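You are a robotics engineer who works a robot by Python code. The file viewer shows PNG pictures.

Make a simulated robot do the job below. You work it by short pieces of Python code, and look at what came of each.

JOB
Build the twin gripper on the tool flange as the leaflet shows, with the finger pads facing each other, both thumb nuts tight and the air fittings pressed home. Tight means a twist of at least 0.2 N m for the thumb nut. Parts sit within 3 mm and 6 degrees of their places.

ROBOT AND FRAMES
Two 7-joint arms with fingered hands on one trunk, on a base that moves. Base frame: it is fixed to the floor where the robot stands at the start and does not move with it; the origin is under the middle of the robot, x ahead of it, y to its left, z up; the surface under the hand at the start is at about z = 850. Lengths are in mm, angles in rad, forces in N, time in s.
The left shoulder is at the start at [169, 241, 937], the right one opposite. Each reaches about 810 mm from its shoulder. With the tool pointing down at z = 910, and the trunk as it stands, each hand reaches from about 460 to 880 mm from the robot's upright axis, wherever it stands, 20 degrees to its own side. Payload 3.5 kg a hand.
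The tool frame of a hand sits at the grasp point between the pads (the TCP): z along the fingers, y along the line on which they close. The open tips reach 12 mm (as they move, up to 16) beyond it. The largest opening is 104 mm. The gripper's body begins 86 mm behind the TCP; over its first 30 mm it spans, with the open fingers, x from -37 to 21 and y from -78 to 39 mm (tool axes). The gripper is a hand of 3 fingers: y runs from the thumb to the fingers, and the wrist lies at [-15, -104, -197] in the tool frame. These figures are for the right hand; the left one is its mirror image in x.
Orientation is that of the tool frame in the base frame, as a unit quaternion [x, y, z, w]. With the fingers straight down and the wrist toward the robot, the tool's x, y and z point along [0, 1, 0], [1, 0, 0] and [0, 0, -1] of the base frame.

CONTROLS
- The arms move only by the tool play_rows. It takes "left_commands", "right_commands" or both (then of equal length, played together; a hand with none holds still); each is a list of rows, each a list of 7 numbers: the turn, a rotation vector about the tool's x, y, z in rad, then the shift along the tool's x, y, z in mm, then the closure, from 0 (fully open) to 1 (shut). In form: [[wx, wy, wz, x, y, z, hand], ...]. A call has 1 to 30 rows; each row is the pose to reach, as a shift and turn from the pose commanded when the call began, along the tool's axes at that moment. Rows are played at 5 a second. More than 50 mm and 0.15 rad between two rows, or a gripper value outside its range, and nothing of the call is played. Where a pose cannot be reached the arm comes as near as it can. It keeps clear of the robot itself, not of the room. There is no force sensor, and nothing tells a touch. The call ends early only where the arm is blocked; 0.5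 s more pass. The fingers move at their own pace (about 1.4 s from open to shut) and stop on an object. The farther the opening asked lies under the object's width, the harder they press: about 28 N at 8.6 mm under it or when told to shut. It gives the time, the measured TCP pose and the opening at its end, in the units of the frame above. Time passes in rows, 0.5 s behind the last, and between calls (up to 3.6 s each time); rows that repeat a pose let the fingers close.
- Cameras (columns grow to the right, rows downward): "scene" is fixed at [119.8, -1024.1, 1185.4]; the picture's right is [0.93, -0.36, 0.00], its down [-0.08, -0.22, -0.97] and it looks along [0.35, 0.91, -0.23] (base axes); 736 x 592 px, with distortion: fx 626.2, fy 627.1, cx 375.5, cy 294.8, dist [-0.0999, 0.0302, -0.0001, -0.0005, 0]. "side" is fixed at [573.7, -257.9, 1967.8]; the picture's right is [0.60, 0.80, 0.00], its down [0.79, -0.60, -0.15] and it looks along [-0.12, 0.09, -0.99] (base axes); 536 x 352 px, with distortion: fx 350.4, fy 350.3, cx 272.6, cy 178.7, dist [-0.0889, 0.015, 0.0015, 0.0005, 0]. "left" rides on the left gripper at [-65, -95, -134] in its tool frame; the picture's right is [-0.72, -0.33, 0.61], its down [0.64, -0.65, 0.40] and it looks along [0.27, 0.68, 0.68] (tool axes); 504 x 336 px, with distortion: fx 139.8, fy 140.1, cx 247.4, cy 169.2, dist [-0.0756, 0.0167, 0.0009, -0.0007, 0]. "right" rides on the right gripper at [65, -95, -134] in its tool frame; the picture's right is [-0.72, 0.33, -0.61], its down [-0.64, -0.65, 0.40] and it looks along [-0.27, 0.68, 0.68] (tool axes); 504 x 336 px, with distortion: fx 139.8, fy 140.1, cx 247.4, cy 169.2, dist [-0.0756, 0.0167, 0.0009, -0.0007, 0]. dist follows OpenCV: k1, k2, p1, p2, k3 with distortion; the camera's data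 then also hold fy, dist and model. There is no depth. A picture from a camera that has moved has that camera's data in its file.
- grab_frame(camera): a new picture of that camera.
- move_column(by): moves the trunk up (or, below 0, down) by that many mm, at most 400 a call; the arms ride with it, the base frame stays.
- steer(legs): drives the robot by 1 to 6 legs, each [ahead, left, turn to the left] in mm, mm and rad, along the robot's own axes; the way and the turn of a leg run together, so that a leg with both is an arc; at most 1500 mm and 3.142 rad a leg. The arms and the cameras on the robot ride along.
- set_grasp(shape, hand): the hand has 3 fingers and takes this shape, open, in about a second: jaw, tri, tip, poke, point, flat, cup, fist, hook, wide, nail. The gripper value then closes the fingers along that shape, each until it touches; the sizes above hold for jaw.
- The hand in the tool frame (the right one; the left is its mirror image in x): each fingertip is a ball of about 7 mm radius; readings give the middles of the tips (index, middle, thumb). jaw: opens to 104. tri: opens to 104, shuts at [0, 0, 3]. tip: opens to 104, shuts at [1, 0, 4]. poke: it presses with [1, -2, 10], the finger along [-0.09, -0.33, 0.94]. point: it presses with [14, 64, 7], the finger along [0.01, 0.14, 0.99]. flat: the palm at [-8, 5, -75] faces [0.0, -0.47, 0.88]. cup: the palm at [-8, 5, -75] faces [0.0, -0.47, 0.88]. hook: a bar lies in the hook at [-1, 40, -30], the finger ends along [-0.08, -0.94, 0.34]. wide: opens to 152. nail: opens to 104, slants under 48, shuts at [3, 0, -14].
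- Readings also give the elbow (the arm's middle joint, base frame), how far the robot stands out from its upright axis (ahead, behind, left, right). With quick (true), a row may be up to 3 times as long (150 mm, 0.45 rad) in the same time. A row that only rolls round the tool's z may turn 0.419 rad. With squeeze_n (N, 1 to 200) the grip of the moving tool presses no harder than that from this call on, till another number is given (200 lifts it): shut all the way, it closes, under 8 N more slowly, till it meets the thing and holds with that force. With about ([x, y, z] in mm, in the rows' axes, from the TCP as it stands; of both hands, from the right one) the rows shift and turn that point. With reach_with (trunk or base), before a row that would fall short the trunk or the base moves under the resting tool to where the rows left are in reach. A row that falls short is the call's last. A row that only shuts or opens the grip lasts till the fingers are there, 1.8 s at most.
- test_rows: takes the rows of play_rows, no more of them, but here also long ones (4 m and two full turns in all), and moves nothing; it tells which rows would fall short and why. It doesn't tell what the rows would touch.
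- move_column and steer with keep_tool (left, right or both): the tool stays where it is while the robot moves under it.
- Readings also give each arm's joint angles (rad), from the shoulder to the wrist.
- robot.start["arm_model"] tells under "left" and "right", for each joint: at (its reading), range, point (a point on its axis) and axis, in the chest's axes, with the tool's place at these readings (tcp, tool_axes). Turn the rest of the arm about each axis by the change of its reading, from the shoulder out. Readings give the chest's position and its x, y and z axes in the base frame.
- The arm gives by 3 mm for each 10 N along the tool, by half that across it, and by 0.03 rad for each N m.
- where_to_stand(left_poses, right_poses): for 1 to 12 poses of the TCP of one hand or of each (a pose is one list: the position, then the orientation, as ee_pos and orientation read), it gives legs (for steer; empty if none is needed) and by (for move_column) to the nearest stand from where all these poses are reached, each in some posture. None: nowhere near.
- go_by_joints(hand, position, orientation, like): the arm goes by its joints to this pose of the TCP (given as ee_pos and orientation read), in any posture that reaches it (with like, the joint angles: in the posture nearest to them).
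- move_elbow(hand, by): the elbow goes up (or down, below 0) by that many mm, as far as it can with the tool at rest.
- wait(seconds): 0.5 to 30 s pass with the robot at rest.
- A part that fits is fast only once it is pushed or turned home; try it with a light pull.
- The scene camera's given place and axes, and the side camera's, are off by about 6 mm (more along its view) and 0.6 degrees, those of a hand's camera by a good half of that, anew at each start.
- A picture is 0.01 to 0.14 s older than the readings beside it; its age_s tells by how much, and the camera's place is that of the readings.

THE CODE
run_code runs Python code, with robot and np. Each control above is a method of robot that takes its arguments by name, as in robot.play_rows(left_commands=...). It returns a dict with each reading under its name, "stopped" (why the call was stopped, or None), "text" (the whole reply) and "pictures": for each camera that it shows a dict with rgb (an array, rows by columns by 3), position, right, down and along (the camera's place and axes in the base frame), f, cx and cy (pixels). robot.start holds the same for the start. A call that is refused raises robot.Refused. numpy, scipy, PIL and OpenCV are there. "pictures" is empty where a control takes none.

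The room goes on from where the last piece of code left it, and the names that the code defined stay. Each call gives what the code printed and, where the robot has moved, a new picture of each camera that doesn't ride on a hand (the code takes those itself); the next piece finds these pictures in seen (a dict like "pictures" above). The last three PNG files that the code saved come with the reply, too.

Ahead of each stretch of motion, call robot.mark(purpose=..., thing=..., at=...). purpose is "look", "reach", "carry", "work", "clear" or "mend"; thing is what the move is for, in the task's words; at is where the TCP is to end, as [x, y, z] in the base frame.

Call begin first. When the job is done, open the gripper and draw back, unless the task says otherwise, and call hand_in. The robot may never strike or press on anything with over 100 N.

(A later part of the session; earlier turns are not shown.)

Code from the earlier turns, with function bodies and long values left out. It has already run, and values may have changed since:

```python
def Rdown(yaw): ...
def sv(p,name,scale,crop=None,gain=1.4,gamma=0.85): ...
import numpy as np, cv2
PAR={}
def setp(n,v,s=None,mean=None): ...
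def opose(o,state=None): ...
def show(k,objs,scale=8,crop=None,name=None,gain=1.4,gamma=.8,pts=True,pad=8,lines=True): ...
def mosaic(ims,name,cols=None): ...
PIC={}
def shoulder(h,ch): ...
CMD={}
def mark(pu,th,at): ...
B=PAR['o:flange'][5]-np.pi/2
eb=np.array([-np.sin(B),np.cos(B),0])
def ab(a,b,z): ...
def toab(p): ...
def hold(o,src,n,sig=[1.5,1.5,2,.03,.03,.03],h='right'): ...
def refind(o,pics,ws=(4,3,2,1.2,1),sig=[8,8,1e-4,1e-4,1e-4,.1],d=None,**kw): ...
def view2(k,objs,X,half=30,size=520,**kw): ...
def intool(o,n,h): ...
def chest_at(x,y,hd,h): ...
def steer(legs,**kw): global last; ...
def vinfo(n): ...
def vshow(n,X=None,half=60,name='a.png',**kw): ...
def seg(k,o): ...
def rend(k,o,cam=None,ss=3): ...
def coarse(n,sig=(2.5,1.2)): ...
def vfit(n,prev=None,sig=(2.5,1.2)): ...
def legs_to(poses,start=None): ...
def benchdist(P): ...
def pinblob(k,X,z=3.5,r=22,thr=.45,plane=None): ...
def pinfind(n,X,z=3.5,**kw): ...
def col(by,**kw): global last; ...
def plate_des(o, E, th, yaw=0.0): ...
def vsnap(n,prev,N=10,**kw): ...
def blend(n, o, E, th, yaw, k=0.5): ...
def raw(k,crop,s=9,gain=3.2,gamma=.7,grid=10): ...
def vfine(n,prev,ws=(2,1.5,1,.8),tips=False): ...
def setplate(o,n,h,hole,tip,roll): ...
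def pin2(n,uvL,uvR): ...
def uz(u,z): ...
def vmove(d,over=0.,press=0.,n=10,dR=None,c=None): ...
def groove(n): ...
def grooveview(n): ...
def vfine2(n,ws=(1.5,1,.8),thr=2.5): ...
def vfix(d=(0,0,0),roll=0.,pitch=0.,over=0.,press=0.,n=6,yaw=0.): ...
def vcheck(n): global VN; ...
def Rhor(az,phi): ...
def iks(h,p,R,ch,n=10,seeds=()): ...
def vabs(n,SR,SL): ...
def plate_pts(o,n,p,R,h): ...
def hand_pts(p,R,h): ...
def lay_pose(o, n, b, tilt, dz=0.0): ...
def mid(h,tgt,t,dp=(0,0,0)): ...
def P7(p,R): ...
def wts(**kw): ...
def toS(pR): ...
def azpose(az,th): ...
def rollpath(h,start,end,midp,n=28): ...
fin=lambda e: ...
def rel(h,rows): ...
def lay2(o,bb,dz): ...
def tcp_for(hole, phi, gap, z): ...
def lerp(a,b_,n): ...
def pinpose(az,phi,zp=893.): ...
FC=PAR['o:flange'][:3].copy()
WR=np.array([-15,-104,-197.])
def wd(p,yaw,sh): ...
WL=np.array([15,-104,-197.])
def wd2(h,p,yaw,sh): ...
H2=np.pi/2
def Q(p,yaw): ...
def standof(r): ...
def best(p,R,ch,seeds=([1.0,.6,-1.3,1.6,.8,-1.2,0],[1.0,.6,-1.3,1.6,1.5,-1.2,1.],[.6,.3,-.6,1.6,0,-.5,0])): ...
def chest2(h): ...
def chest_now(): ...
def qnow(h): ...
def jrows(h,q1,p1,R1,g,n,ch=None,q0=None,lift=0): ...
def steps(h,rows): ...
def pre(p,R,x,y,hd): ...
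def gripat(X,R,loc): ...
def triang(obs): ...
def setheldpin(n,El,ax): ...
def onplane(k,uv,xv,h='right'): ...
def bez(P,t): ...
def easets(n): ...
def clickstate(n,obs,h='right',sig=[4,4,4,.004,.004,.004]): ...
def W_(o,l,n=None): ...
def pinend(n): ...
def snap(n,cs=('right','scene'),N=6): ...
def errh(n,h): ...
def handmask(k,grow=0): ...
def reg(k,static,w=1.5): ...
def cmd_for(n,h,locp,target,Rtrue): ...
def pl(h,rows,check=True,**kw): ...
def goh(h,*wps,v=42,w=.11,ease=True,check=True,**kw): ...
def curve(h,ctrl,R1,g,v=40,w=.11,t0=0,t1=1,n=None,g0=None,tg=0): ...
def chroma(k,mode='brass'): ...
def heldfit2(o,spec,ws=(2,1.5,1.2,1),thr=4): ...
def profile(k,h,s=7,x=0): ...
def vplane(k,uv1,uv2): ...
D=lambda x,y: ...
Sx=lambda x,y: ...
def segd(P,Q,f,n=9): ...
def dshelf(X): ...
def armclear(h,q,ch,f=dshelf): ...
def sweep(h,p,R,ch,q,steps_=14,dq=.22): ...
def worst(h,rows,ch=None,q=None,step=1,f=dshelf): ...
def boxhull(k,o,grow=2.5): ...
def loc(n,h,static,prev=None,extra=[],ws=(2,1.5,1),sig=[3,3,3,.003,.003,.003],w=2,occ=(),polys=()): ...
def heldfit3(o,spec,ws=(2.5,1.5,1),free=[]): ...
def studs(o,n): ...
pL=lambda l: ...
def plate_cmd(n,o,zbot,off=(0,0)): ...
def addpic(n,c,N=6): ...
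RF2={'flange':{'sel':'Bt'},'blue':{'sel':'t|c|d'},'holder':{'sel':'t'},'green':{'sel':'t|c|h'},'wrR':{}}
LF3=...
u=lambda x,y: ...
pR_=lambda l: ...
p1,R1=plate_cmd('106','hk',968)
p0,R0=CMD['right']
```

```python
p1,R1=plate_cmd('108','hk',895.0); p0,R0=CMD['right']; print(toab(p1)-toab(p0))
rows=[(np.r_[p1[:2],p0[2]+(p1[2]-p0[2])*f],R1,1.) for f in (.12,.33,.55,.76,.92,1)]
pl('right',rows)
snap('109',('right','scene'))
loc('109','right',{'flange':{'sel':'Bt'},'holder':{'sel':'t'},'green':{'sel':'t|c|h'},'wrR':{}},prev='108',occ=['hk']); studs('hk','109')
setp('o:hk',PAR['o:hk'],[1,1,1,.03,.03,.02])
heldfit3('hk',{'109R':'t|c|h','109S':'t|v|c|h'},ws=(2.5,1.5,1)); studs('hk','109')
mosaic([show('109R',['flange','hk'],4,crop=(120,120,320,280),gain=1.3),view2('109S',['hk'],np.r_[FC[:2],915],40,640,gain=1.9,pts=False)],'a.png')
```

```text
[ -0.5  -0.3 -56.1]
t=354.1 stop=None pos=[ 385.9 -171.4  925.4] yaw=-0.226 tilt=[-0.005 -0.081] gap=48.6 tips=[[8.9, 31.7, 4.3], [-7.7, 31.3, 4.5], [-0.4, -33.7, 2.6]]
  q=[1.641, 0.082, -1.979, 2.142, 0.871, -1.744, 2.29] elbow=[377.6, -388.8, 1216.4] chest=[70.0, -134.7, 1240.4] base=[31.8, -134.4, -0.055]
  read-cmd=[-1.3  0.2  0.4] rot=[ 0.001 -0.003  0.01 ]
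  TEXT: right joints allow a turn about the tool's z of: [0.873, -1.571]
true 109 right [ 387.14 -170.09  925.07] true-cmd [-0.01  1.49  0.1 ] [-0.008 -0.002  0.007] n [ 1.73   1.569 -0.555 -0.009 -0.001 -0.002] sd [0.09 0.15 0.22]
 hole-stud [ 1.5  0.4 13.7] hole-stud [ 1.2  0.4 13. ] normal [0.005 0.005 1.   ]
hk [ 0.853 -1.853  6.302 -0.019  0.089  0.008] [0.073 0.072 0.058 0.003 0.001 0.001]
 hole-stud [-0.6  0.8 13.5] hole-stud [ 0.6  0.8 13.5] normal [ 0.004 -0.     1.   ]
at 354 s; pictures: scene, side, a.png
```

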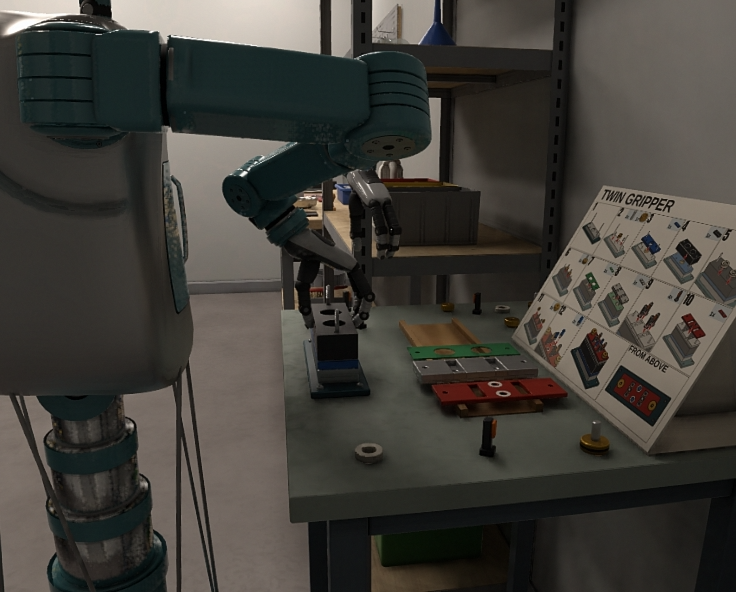

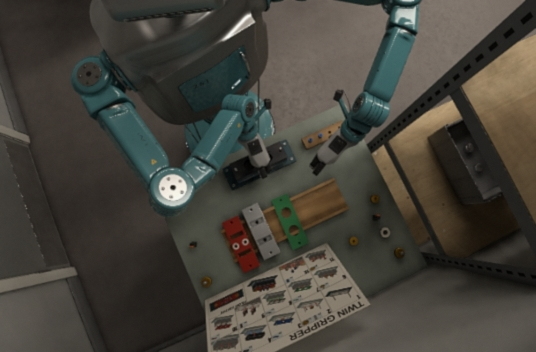

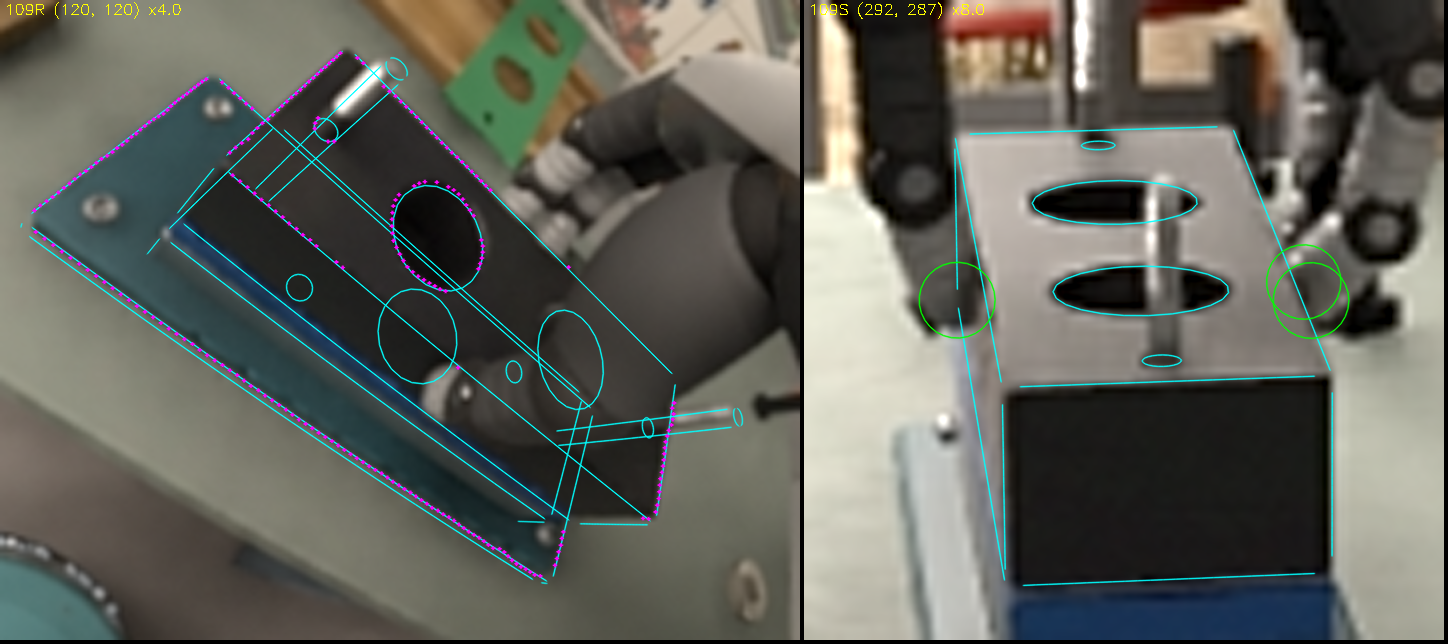

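```python
p0,R0=CMD['right']; p1=p0-.7*eb-[0,0,2.2]
pl('right',[(p1,R0,1.)])
WRR=PAR['o:wrR'][:3].copy()
mark('clear','black block',FC+[0,0,110])
pl('right',[(p1,R0,.33)],check=False,squeeze_n=200)
mark('reach','white ring',WRR+[0,0,3])
Rw=Rdown(.45)
rows=curve('right',[p1+[0,0,130],ab(430,-200,1060),ab(428,-363,990),WRR+[0,0,28]],Rw,.52,v=32,t0=.15,tg=.3)
for r in rows: print(toab(r[0]),end=' ')
pl('right',rows)
snap('110',('right','left','scene','side'))
setp('o:black',np.r_[FC+[0,0,47.6],0,0,PAR['o:flange'][5]],[1,1,1.5,.01,.01,.01])
refind('black',['110S','110D'],ws=(1.5,1,1),sig=[1,1,1.5,.01,.01,.01],sel='t|c|v'); print(toab(PAR['o:black'][:3])-toab(FC))
mosaic([show('110R',['wrR','flange','black','red','grey','f4','pisR'],2.8,crop=(100,30,400,336),gain=1.3,pts=False),view2('110S',['black','blue'],FC+[0,0,30],45,860,gain=1.9,pts=False)],'a.png')
```

```text
t=354.5 stop=None pos=[ 386.7 -172.7  924.3] yaw=-0.226 tilt=[-0.005 -0.078] gap=48.6 tips=[[8.9, 31.7, 4.3], [-7.7, 31.3, 4.5], [0.6, -34.4, 2.7]]
  q=[1.637, 0.082, -1.983, 2.138, 0.864, -1.742, 2.292] elbow=[376.7, -393.0, 1217.2] chest=[69.8, -134.8, 1240.5] base=[31.7, -134.4, -0.055]
  read-cmd=[-0.3 -0.4  1.5] rot=[ 0.004 -0.003  0.01 ]
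  TEXT: right joints allow a turn about the tool's z of: [0.873, -1.571]
t=355.7 stop=None pos=[ 383.9 -172.5  922.4] yaw=-0.232 tilt=[-0.008 -0.08 ] gap=69.5 tips=[[9.0, 40.6, 4.8], [-8.4, 42.2, 4.5], [0.7, -44.1, 2.5]]
  q=[1.634, 0.08, -1.983, 2.138, 0.866, -1.745, 2.295] elbow=[380.5, -391.4, 1214.6] chest=[69.5, -134.9, 1240.5] base=[31.8, -134.4, -0.055]
  read-cmd=[-3.1 -0.2 -0.4] rot=[0.002 0.    0.004]
  TEXT: right joints allow a turn about the tool's z of: [0.873, -1.571]
[414.9 -86.6 938.4] [415.6 -93.  968.9] [ 417.2 -108.3  995.8] [ 419.4 -133.  1014.6] [ 421.6 -162.7 1023.4] [ 423.5 -193.8 1024.3] [ 424.9 -224.6 1019.5] [ 426.  -254.4 1010.2] [ 426.8 -282.7  997.1] [ 427.2 -309.   980.2] [ 427.3 -332.3  959.5] [ 427.1 -350.9  934.5] [ 426.7 -361.9  905.4] [ 426.4 -363.5  889.9] TEST: right hand would fall short: row 6, 7, 8, 9, 10, 11, 12, 13, 14 (row 6: joint 4 at its end (1 is at the shoulder); short by 28.0 mm and 0.052 rad; another posture of the arm reaches the last pose; with reach_with the robot looks for a place from which the rows are in reach)
Traceback (most recent call last):
  File "code228", line 10, in <module>
    pl('right',rows)
    ~~^^^^^^^^^^^^^^
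  File "code187", line 24, in pl
    r=play(rows,check=check,quiet=True,**kw) if h=='right' else play(None,left=rows,check=check,quiet=True,**kw); brief(last,h); return r
      ~~~~^^^^^^^^^^^^^^^^^^^^^^^^^^^^^^^^^^
  File "code21", line 25, in play
    if rows is not None and check and not test(rows): raise RuntimeError('not in reach')
                                                      ^^^^^^^^^^^^^^^^^^^^^^^^^^^^^^^^^^
RuntimeError: not in reach
at 356 s; pictures: scene, side
```

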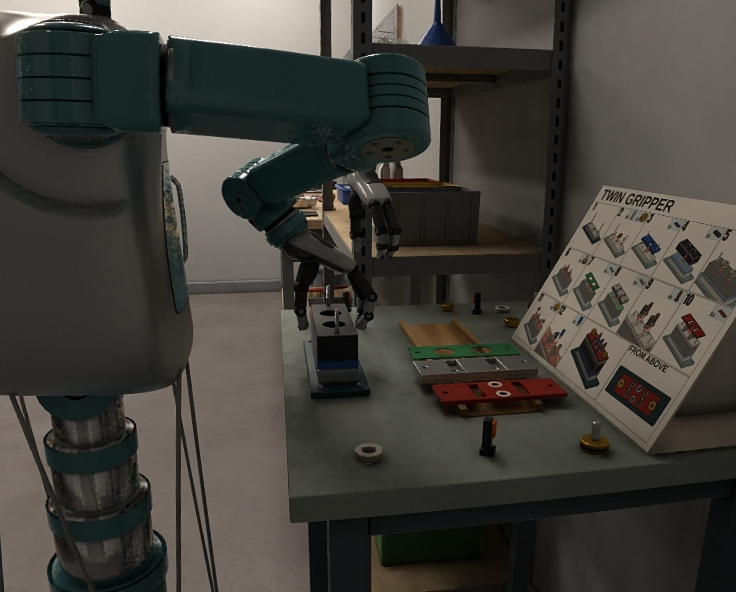

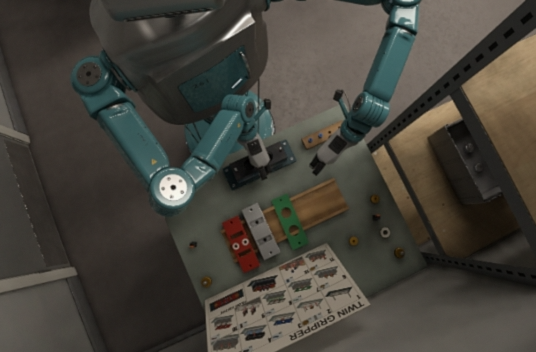

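```python
WF=PAR['o:wrF'][:3].copy(); PF=PAR['o:pisF'][:3].copy(); print(toab(WF),toab(PF))
qs=np.array([2.2,.4,-2.05,1.,1.7,-.9,.45])
for (a,b,hd) in [(75,-165,-.25),(80,-190,-.25),(80,-190,-.35)]:
    x,y,_=ab(a,b,0)
    for nm,T,h in (('wrF',WF+[0,0,3],190),('pisF',PF-[0,0,5],110)):
        ch=chest_at(x,y,hd,h); t=toab(T)
        for yw in (-.1,.25):
            rows=[(ab(t[0]-da,t[1]-db,t[2]+dz),Rdown(yw),0) for da,db,dz in ((150,110,100),(100,65,90),(60,35,75),(25,10,55),(0,0,25),(0,0,0))]
            print((a,b,hd),nm,yw,[w[0] for w in worst('left',rows,ch,qs)],'d',round(np.linalg.norm(T+Rdown(yw)@WL-shoulder('left',ch))))
    for h in (330,380):
        ch=chest_at(x,y,hd,h); print('   place',h,[[round(np.linalg.norm(ab(412,-55,z)+Rdown(yw)@WL-shoulder('left',ch))) for z in(941,1000)] for yw in(-.7,-.2,.25)])
```

```text
[777.9 185.9 863. ] [853.6 197.3 885. ]
(75, -165, -0.25) wrF -0.1 [25, 5, -13, -28, -24, -22] d 519
(75, -165, -0.25) wrF 0.25 [30, 9, -5, -9, -3, -1] d 518
(75, -165, -0.25) pisF -0.1 [-5, -18, -19, -8, 7, 5] d 561
(75, -165, -0.25) pisF 0.25 [-1, -2, -1, 9, 29, 26] d 559
   place 330 [[248, 221], [251, 225], [279, 255]]
   place 380 [[284, 250], [287, 252], [311, 280]]
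(80, -190, -0.25) wrF -0.1 [37, 16, -3, -17, -14, -13] d 521
(80, -190, -0.25) wrF 0.25 [41, 19, 5, -1, 7, 9] d 517
(80, -190, -0.25) pisF -0.1 [6, -7, -8, 2, 18, 15] d 563
(80, -190, -0.25) pisF 0.25 [10, 9, 11, 21, 37, 35] d 559
   place 330 [[239, 211], [237, 209], [262, 236]]
   place 380 [[276, 240], [274, 238], [296, 263]]
(80, -190, -0.35) wrF -0.1 [34, 13, -6, -22, -21, -19] d 502
(80, -190, -0.35) wrF 0.25 [36, 15, 0, -6, -1, 0] d 497
(80, -190, -0.35) pisF -0.1 [3, -11, -13, -6, 4, 3] d 545
(80, -190, -0.35) pisF 0.25 [2, 2, 3, 8, 21, 19] d 540
   place 330 [[219, 188], [218, 187], [243, 215]]
   place 380 [[259, 220], [257, 219], [279, 243]]
at 356 s; pictures: none, as the robot has not moved
```

```python
TG={'pisF':(PF-[0,0,5],[-.2,.1]),'wrF':(WF,[-.2,.1,.4]),'nutR':([758,-81,864],[-.2,.2]),'nutL':([696,57,864],[0,.4,.8]),'f2':([507,125,888],[1.57]),'f2h':([507,125,930],[1.57]),'f1':([495,5,888],[1.92]),'f3':([742,15,888],[.73]),'fit':([431,40,883],[1.4,2.]),
 'bL':(ab(412,-55,941),[.2,.5]),'bLh':(ab(412,-55,1000),[.2,.5]),'bR':(ab(412,-115,941),[-.2,.2,.5]),'fin':(ab(398,-55,975),[B+H2]),'finh':(ab(398,-55,1030),[B+H2]),'fin3':(ab(426,-115,975),[B+H2])}
cand=[]
for a in (0,30,60,90):
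  for b in range(160,441,40):
    x,y,_=ab(a,b,0)
    for hd in np.arange(-.2,.71,.1):
      for h in (200,250,300,350):
        ch=chest_at(x,y,hd,h); sh=shoulder('right',ch)
        ms={k:max(min(wd(p,yw,sh)-270,565-wd(p,yw,sh)) for yw in yws) for k,(p,yws) in TG.items()}
        m=min(ms.values())
        if m>-20: cand.append((round(m),a,b,round(hd,2),h,toab(sh).round(),sorted(ms,key=ms.get)[:3]))
cand.sort(key=lambda c:-c[0]+c[2]*.03); print(len(cand))
for c in cand[:20]: print(c)
```

```text
430
(36, 60, 360, np.float64(0.7), 350, array([ 277.,  248., 1294.]), ['f2h', 'pisF', 'fin3'])
(34, 30, 360, np.float64(0.7), 300, array([ 254.,  256., 1244.]), ['f2h', 'pisF', 'fin3'])
(34, 30, 400, np.float64(0.5), 250, array([ 238.,  262., 1193.]), ['pisF', 'f2h', 'fin3'])
(32, 60, 360, np.float64(0.6), 350, array([ 265.,  227., 1294.]), ['pisF', 'f2h', 'f2'])
(33, 90, 400, np.float64(0.5), 350, array([ 281.,  247., 1294.]), ['f2h', 'pisF', 'fin3'])
(33, 90, 440, np.float64(0.3), 300, array([ 256.,  257., 1244.]), ['f2h', 'pisF', 'fin3'])
(30, 0, 360, np.float64(0.5), 200, array([ 221.,  234., 1142.]), ['pisF', 'f2h', 'f2'])
(30, 0, 360, np.float64(0.6), 200, array([ 233.,  256., 1142.]), ['f2h', 'f2', 'pisF'])
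(31, 30, 400, np.float64(0.3), 200, array([ 222.,  232., 1142.]), ['pisF', 'f2h', 'f2'])
(31, 90, 400, np.float64(0.4), 350, array([ 265.,  229., 1294.]), ['pisF', 'f2h', 'f2'])
(31, 90, 400, np.float64(0.6), 350, array([ 295.,  267., 1294.]), ['f2h', 'fin3', 'pisF'])
(32, 60, 440, np.float64(0.3), 250, array([ 236.,  264., 1193.]), ['pisF', 'f2h', 'fin3'])
(28, 60, 320, np.float64(0.6), 350, array([ 265.,  187., 1294.]), ['f2h', 'pisF', 'f2'])
(29, 90, 360, np.float64(0.4), 350, array([ 265.,  189., 1294.]), ['f2h', 'pisF', 'f2'])
(27, 0, 320, np.float64(0.7), 250, array([ 231.,  226., 1193.]), ['f2h', 'pisF', 'f2'])
(28, 30, 360, np.float64(0.6), 300, array([ 242.,  234., 1244.]), ['pisF', 'f2h', 'f2'])
(29, 60, 400, np.float64(0.4), 300, array([ 243.,  235., 1244.]), ['pisF', 'f2h', 'f2'])
(29, 60, 400, np.float64(0.5), 300, array([ 259.,  254., 1244.]), ['f2h', 'pisF', 'f2'])
(30, 60, 440, np.float64(0.4), 250, array([ 253.,  282., 1193.]), ['fin3', 'f2h', 'f2'])
(27, 0, 360, np.float64(0.7), 200, array([ 242.,  280., 1142.]), ['fin3', 'f2h', 'f2'])
at 356 s; pictures: none, as the robot has not moved
```

```python
Rw=Rdown(.8); p1=CMD['right'][0]
rows=curve('right',[p1+[0,0,110],ab(500,-130,1030),ab(470,-330,990),WRR+[0,0,28]],Rw,.52,v=32,t0=.1,t1=.8,tg=.3)
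sh=shoulder('right',chest_now())
for r in rows: print(toab(r[0]),round(np.linalg.norm(r[0]+r[1]@WR-sh)),end='; ')
pl('right',rows)
snap('110',('right','left','scene','side'))
setp('o:black',np.r_[FC+[0,0,47.6],0,0,PAR['o:flange'][5]],[1,1,1.5,.01,.01,.01])
refind('black',['110S','110D'],ws=(1.5,1,1),sig=[1,1,1.5,.01,.01,.01],sel='t|c|v'); print(toab(PAR['o:black'][:3])-toab(FC))
mosaic([show('110R',['wrR','flange','black','red','grey','f4','pisR'],2.8,crop=(100,30,400,336),gain=1.3,pts=False),view2('110S',['black','blue'],FC+[0,0,30],45,860,gain=1.9,pts=False)],'a.png')
mosaic([view2('110L',['black'],FC+[0,0,48],40,800,gain=3,pts=False,gamma=.6),view2('110D',[],FC+[0,0,48],40,800,gain=3,gamma=.6,lines=False)],'b.png')
```

```text
[415.3 -86.3 936.8] 327; [420.2 -89.9 964.1] 318; [ 430.3 -100.7  987.6] 300; [ 442.8 -120.6 1002.2] 282; [ 453.1 -146.1 1007.3] 265; [ 459.9 -173.2 1006.3] 253; [ 463.7 -200.5 1001.4] 245; [ 464.9 -227.4  993.8] 243; [ 463.9 -253.7  984.1] 247; [ 460.9 -278.9  972.3] 256; [ 456.2 -302.8  958.5] 268; [ 449.6 -324.7  942.4] 280; [ 441.4 -343.8  923.6] 286; [ 431.7 -358.5  901.8] 292; [ 426.4 -363.5  889.9] 296; t=359.1 stop=None pos=[ 337.9 -445.   889.1] yaw=0.802 tilt=[0.004 0.   ] gap=49.1 tips=[[8.8, 32.7, 4.3], [-9.1, 31.8, 4.6], [0.1, -32.9, 3.4]]
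  q=[1.688, 1.567, -2.238, 2.267, 1.175, -0.44, -0.087] elbow=[85.6, -679.6, 1221.8] chest=[68.8, -135.6, 1246.6] base=[31.8, -134.4, -0.055]
  read-cmd=[-1.4  0.9 -0.8] rot=[ 0.    -0.004  0.002]
  TEXT: right joints allow a turn about the tool's z of: [0.0, 0.0]
black [ 385.07  -170.34   929.833   -0.008   -0.009    1.358] [412.5 -84.5 929.8] [0.13 0.26 0.36 0.   0.01 0.  ]
[ 0.2  0.4 47.6]
at 359 s; pictures: scene, side, a.png, b.png
```

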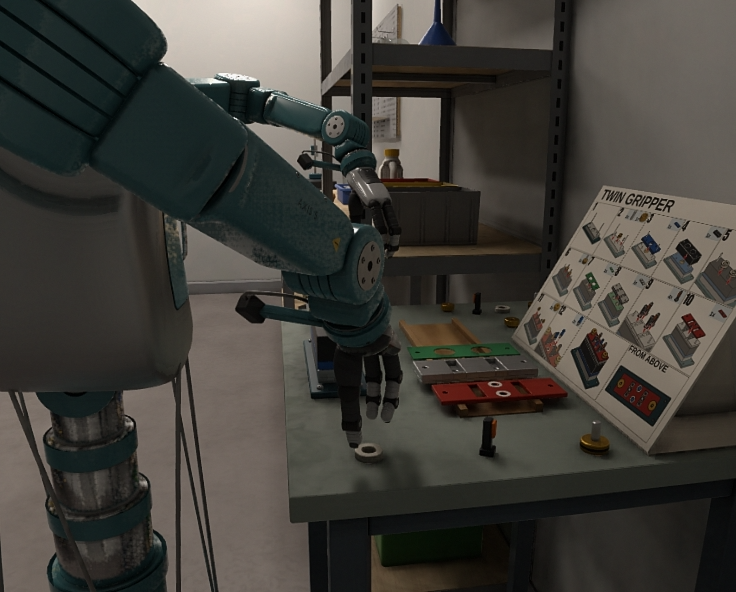

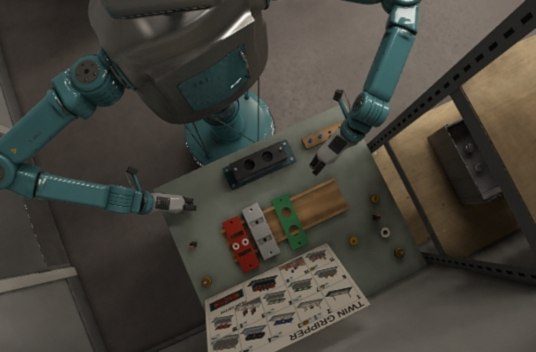

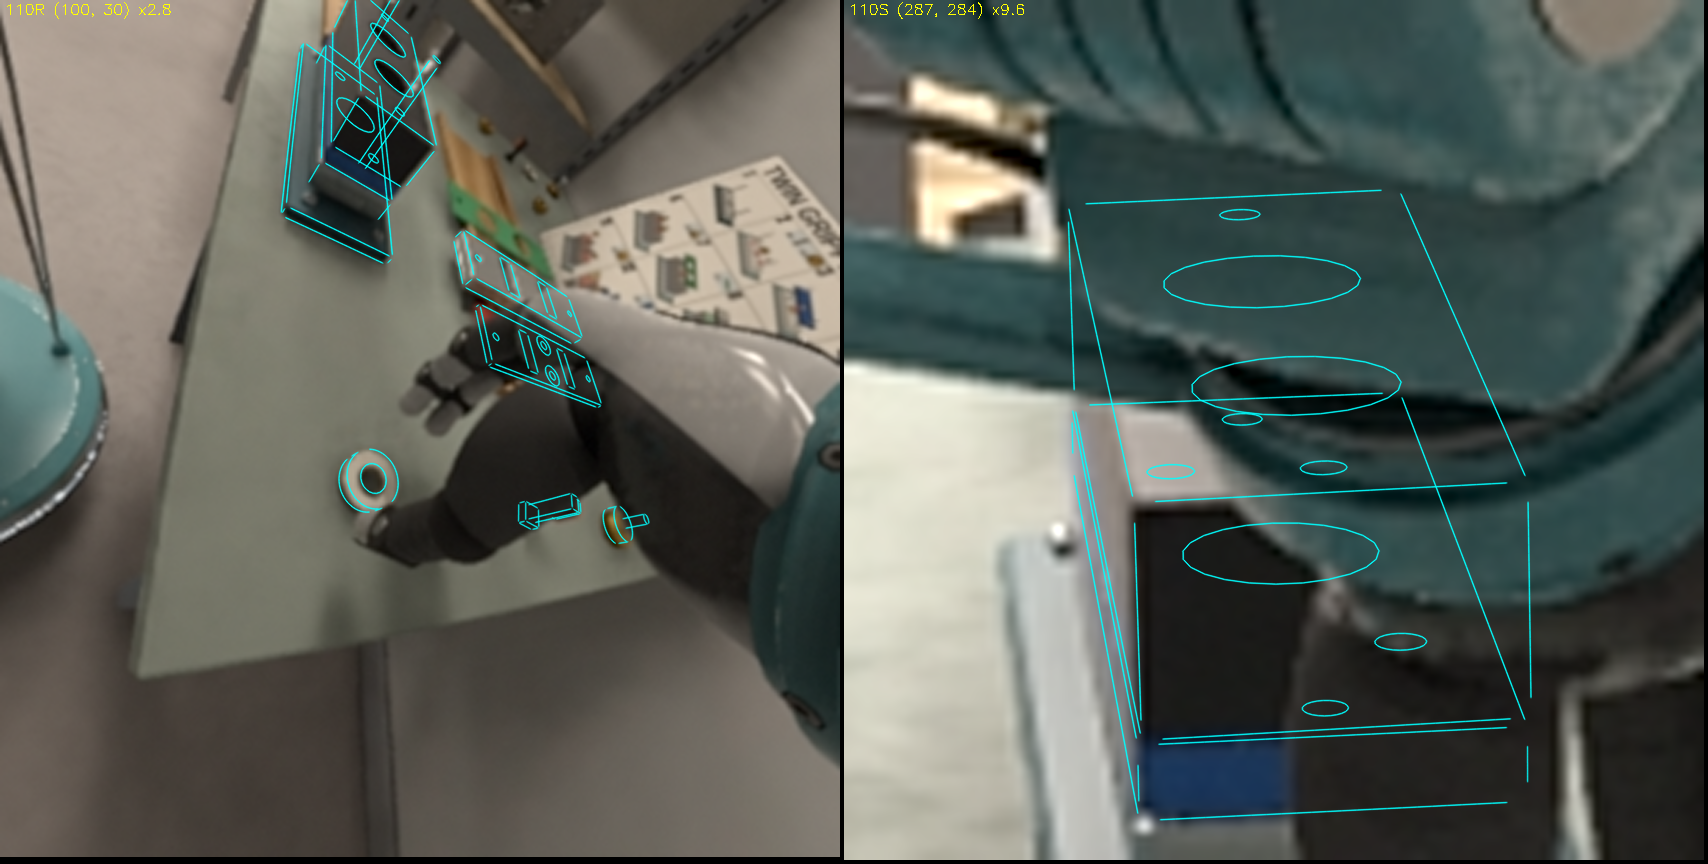

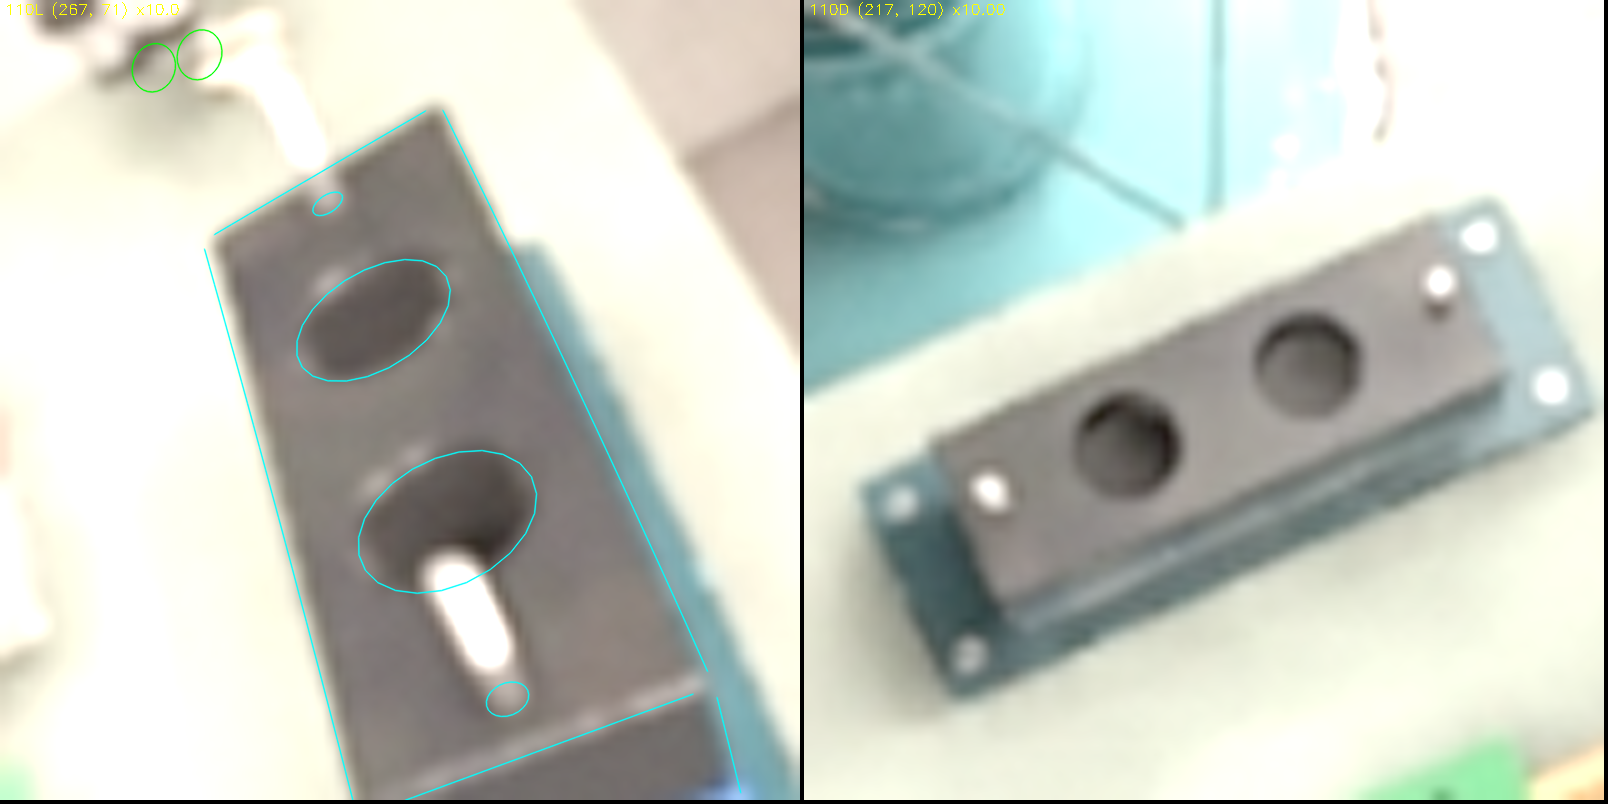

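```python
WREG={'wrR':{'sel':'ot|in'},'flange':{'sel':'Bt-x|Bt\\+y|Bb'},'grey':{'sel':'t-x|t\\+y'},'black':{'sel':'c|t-x|t\\+y'},'green':{'sel':'t-x|h-'}}
loc('110','right',WREG,prev=[0,0,0,0,0,0],sig=[2.5,2.5,2.5,.003,.003,.003])
p1,R1=cmd_for('110','right',[0,-.3,0],[WRR[0],WRR[1],864.8],Rw)
goh('right',(p1+[0,0,10],R1,.58,10),(p1,R1,.58,6))
snap('111',('right','scene')); loc('111','right',WREG,prev='110',sig=[1.5,1.5,1.5,.003,.003,.003],w=1.5); print(intool('wrR','111','right')[0])
mosaic([view2('111R',['wrR'],WRR,30,640,gain=1.3),view2('111S',['wrR'],WRR,36,640,gain=1.6)],'a.png')
```

```text
true 110 right [ 339.69 -444.47  889.45] true-cmd [ 0.39  1.43 -0.44] [-0.    -0.001  0.004] n [ 1.583  1.109  0.298 -0.     0.004  0.002] sd [0.3  0.15 0.39]
t=360.6 stop=None pos=[ 339.1 -446.2  866.7] yaw=0.806 tilt=[0.004 0.   ] gap=44.1 tips=[[8.6, 29.0, 4.4], [-8.7, 28.5, 4.3], [-0.3, -29.0, 2.6]]
  q=[1.62, 1.518, -2.244, 2.22, 1.089, -0.367, -0.023] elbow=[96.7, -678.4, 1220.5] chest=[69.0, -135.7, 1242.4] base=[31.8, -134.4, -0.055]
  read-cmd=[-0.   0.9  1.5] rot=[ 0.    -0.005  0.01 ]
  TEXT: right joints allow a turn about the tool's z of: [0.0, 0.0]
true 111 right [ 340.26 -445.19  865.17] true-cmd [ 1.14  1.92 -0.07] [0.    0.006 0.011] n [ 1.128  1.119 -0.451  0.     0.011  0.001] sd [0.28 0.15 0.34]
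[ 0.183 -1.164  3.291]
at 361 s; pictures: scene, side, a.png
```

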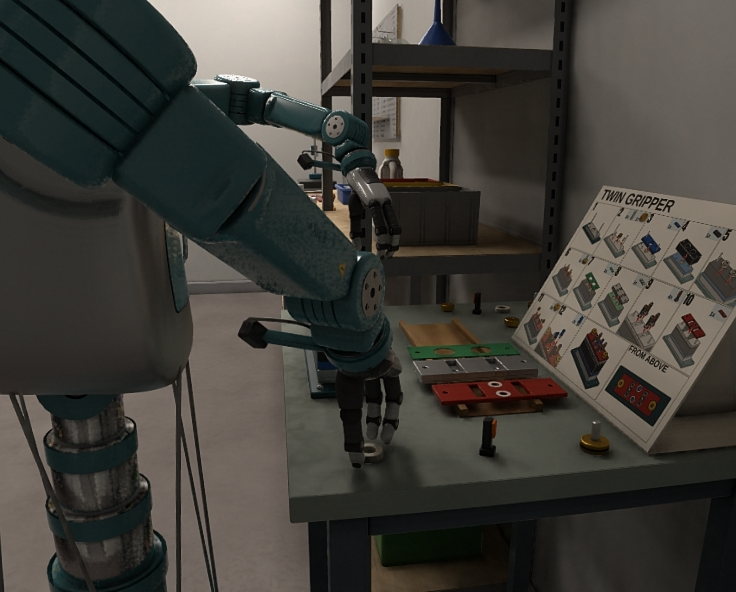

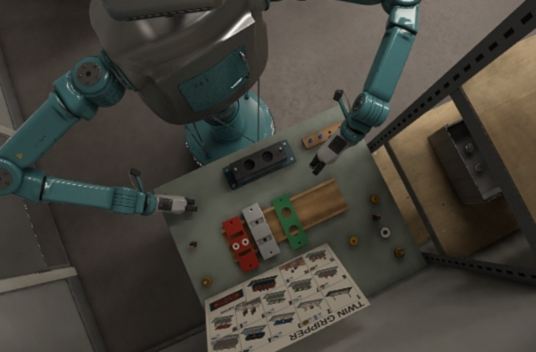

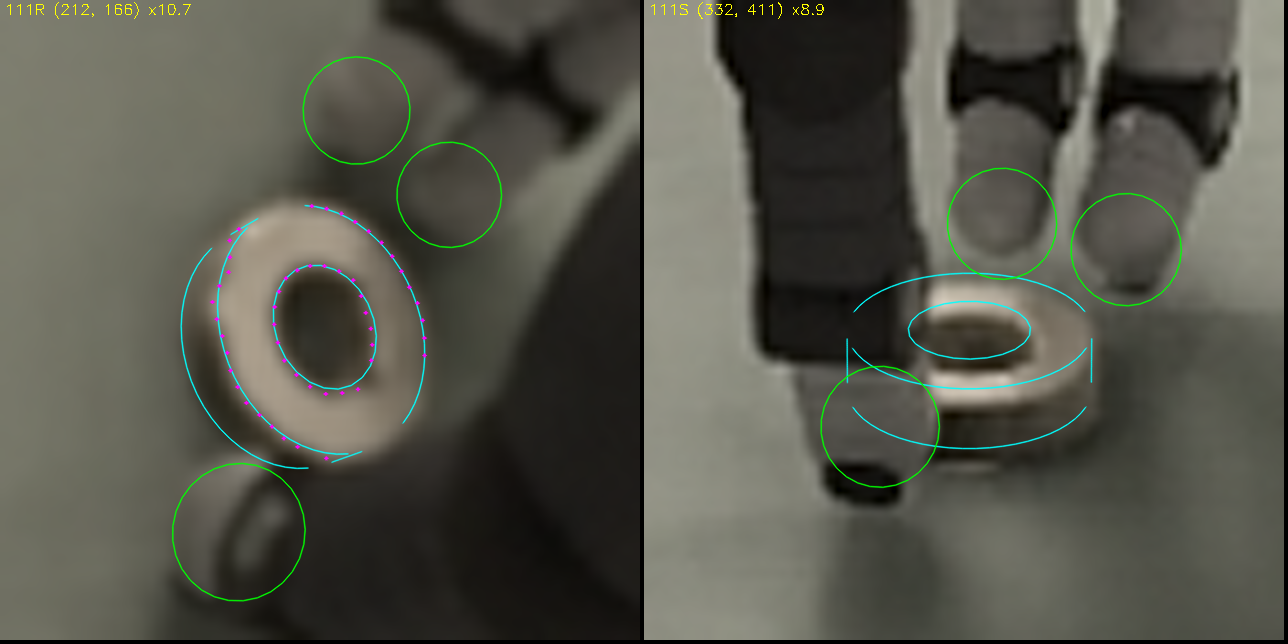

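```python
p1=CMD['right'][0]+[-.6,-.6,-1.5]; R1=CMD['right'][1]
pl('right',[(p1,R1,.58),(p1,R1,1.)],check=False,squeeze_n=4)
mark('carry','white ring',ab(412.5,-114.5,941))
pl('right',[(p1+[0,0,z],R1,1.) for z in (4,11,20)],check=False)
snap('112',('right','scene')); loc('112','right',{k:v for k,v in WREG.items() if k!='wrR'},prev='111',sig=[1,1,1,.002,.002,.002],w=1.5)
hold('hw','wrR','111',h='right',sig=[2,2,2.5,.15,.15,1e-3]); PAR['o:hw'][2]+=1
heldfit2('hw',{'112R':'ot|in','112S':'ot|in'}); print(intool('hw','112','right'))
X=opose('hw','112')[0]
mosaic([view2('112R',['hw'],X,28,640,gain=1.3),view2('112S',['hw'],X,30,640,gain=1.6),view2('112S',[],X,30,640,gain=1.8,lines=False)],'a.png')
```

```text
t=362.5 stop=None pos=[ 339.7 -447.6  864. ] yaw=0.802 tilt=[0.007 0.002] gap=23.8 tips=[[8.4, 18.5, 3.7], [-8.2, 19.1, 4.2], [0.1, -19.9, 2.3]]
  q=[1.618, 1.52, -2.244, 2.218, 1.093, -0.365, -0.03] elbow=[96.7, -678.4, 1220.5] chest=[69.0, -135.7, 1242.4] base=[31.8, -134.4, -0.055]
  read-cmd=[1.2 0.1 0.3] rot=[ 0.001 -0.008  0.006]
  TEXT: right joints allow a turn about the tool's z of: [0.0, 0.0]
t=363.6 stop=None pos=[ 337.2 -447.6  885.4] yaw=0.802 tilt=[0.007 0.002] gap=12.2 tips=[[7.5, 12.3, 4.6], [-9.3, 14.7, 3.8], [0.5, -14.4, 3.0]]
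  q=[1.649, 1.569, -2.204, 2.262, 1.178, -0.435, -0.099] elbow=[83.3, -679.1, 1219.1] chest=[69.0, -135.7, 1242.4] base=[31.7, -134.4, -0.055]
  read-cmd=[-1.3  0.1  1.7] rot=[ 0.001 -0.008  0.006]
  TEXT: right joints allow a turn about the tool's z of: [0.0, 0.0]
true 112 right [ 338.68 -447.8   884.29] true-cmd [ 0.16 -0.09  0.55] [-0.001  0.002  0.008] n [ 0.902  0.12  -0.17  -0.001  0.009  0.001] sd [0.41 0.38 0.39]
hw [-0.183 -1.164 -3.291  0.004 -0.005  0.764]
hw [-0.185  0.02  -3.001  0.096 -0.04   0.764] [0.204 0.365 0.259 0.019 0.021 0.001]
(array([0.185, 0.02 , 3.001]), array([[-0.72 ,  0.693,  0.04 ],
       [ 0.687,  0.72 , -0.095],
       [-0.095, -0.041, -0.995]]))
at 364 s; pictures: scene, side, a.png
```

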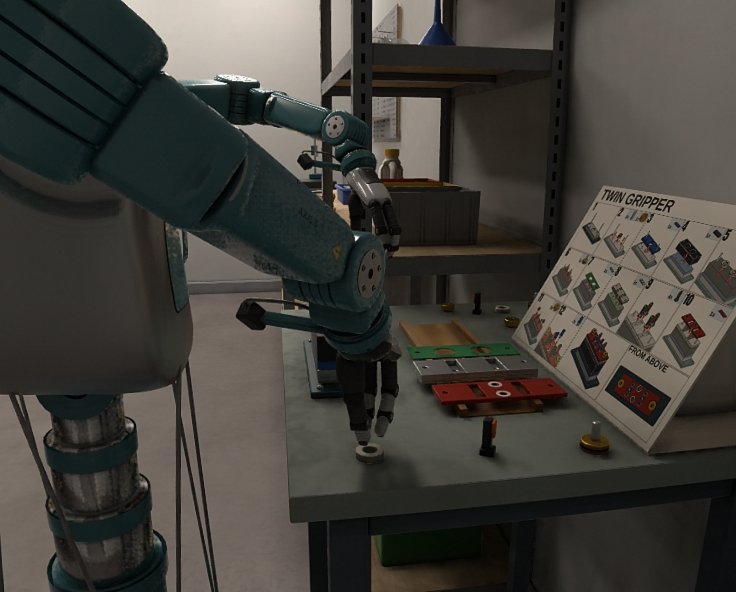

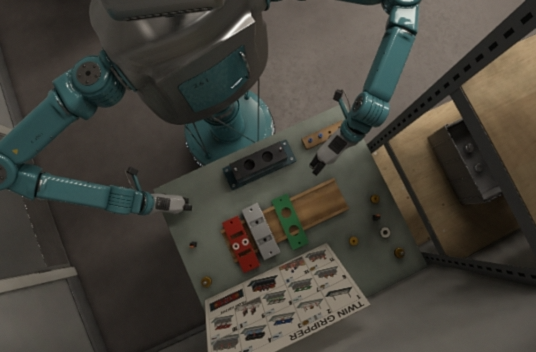

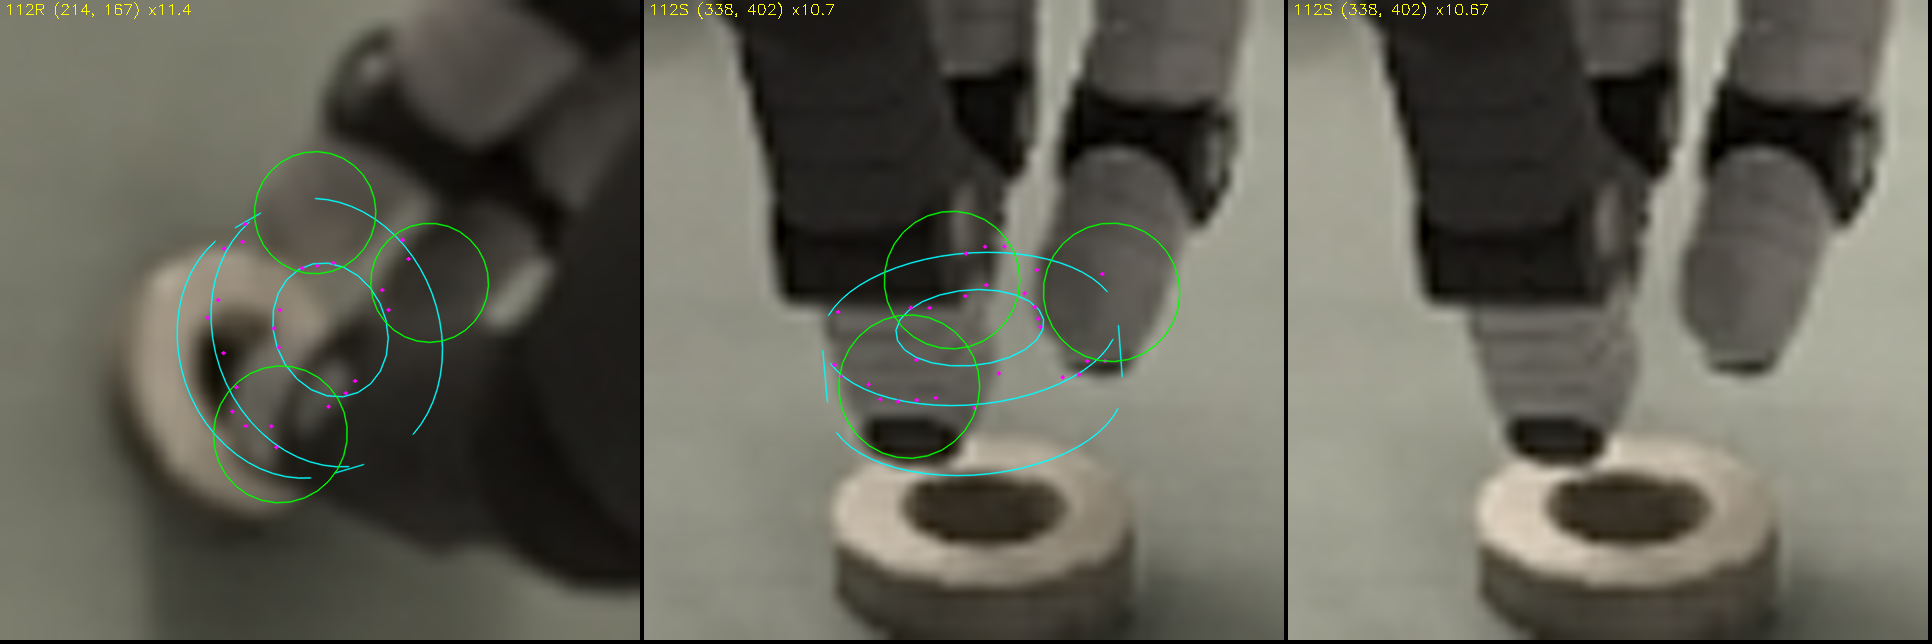

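```python
import inspect, time
snap('113',('right','scene','side','left'))
loc('113','right',WREG,prev='112')
X=opose('wrR')[0]
a=view2('113R',['wrR'],X,half=70,size=900)
b=view2('113S',['wrR'],X,half=50,size=900)
mosaic([a,b],'a.png')
sv(PIC['113S'],'b.png',2)
print([k for k in PIC if k.startswith('113')])
```

```text
true 113 right [ 338.63 -446.29  883.52] true-cmd [ 0.11  1.41 -0.22] [-0.     0.002  0.007] n [ 0.852  1.628 -0.943 -0.     0.008 -0.   ] sd [0.31 0.21 0.42]
['113R', '113S', '113D', '113L']
at 364 s; pictures: a.png, b.png
```

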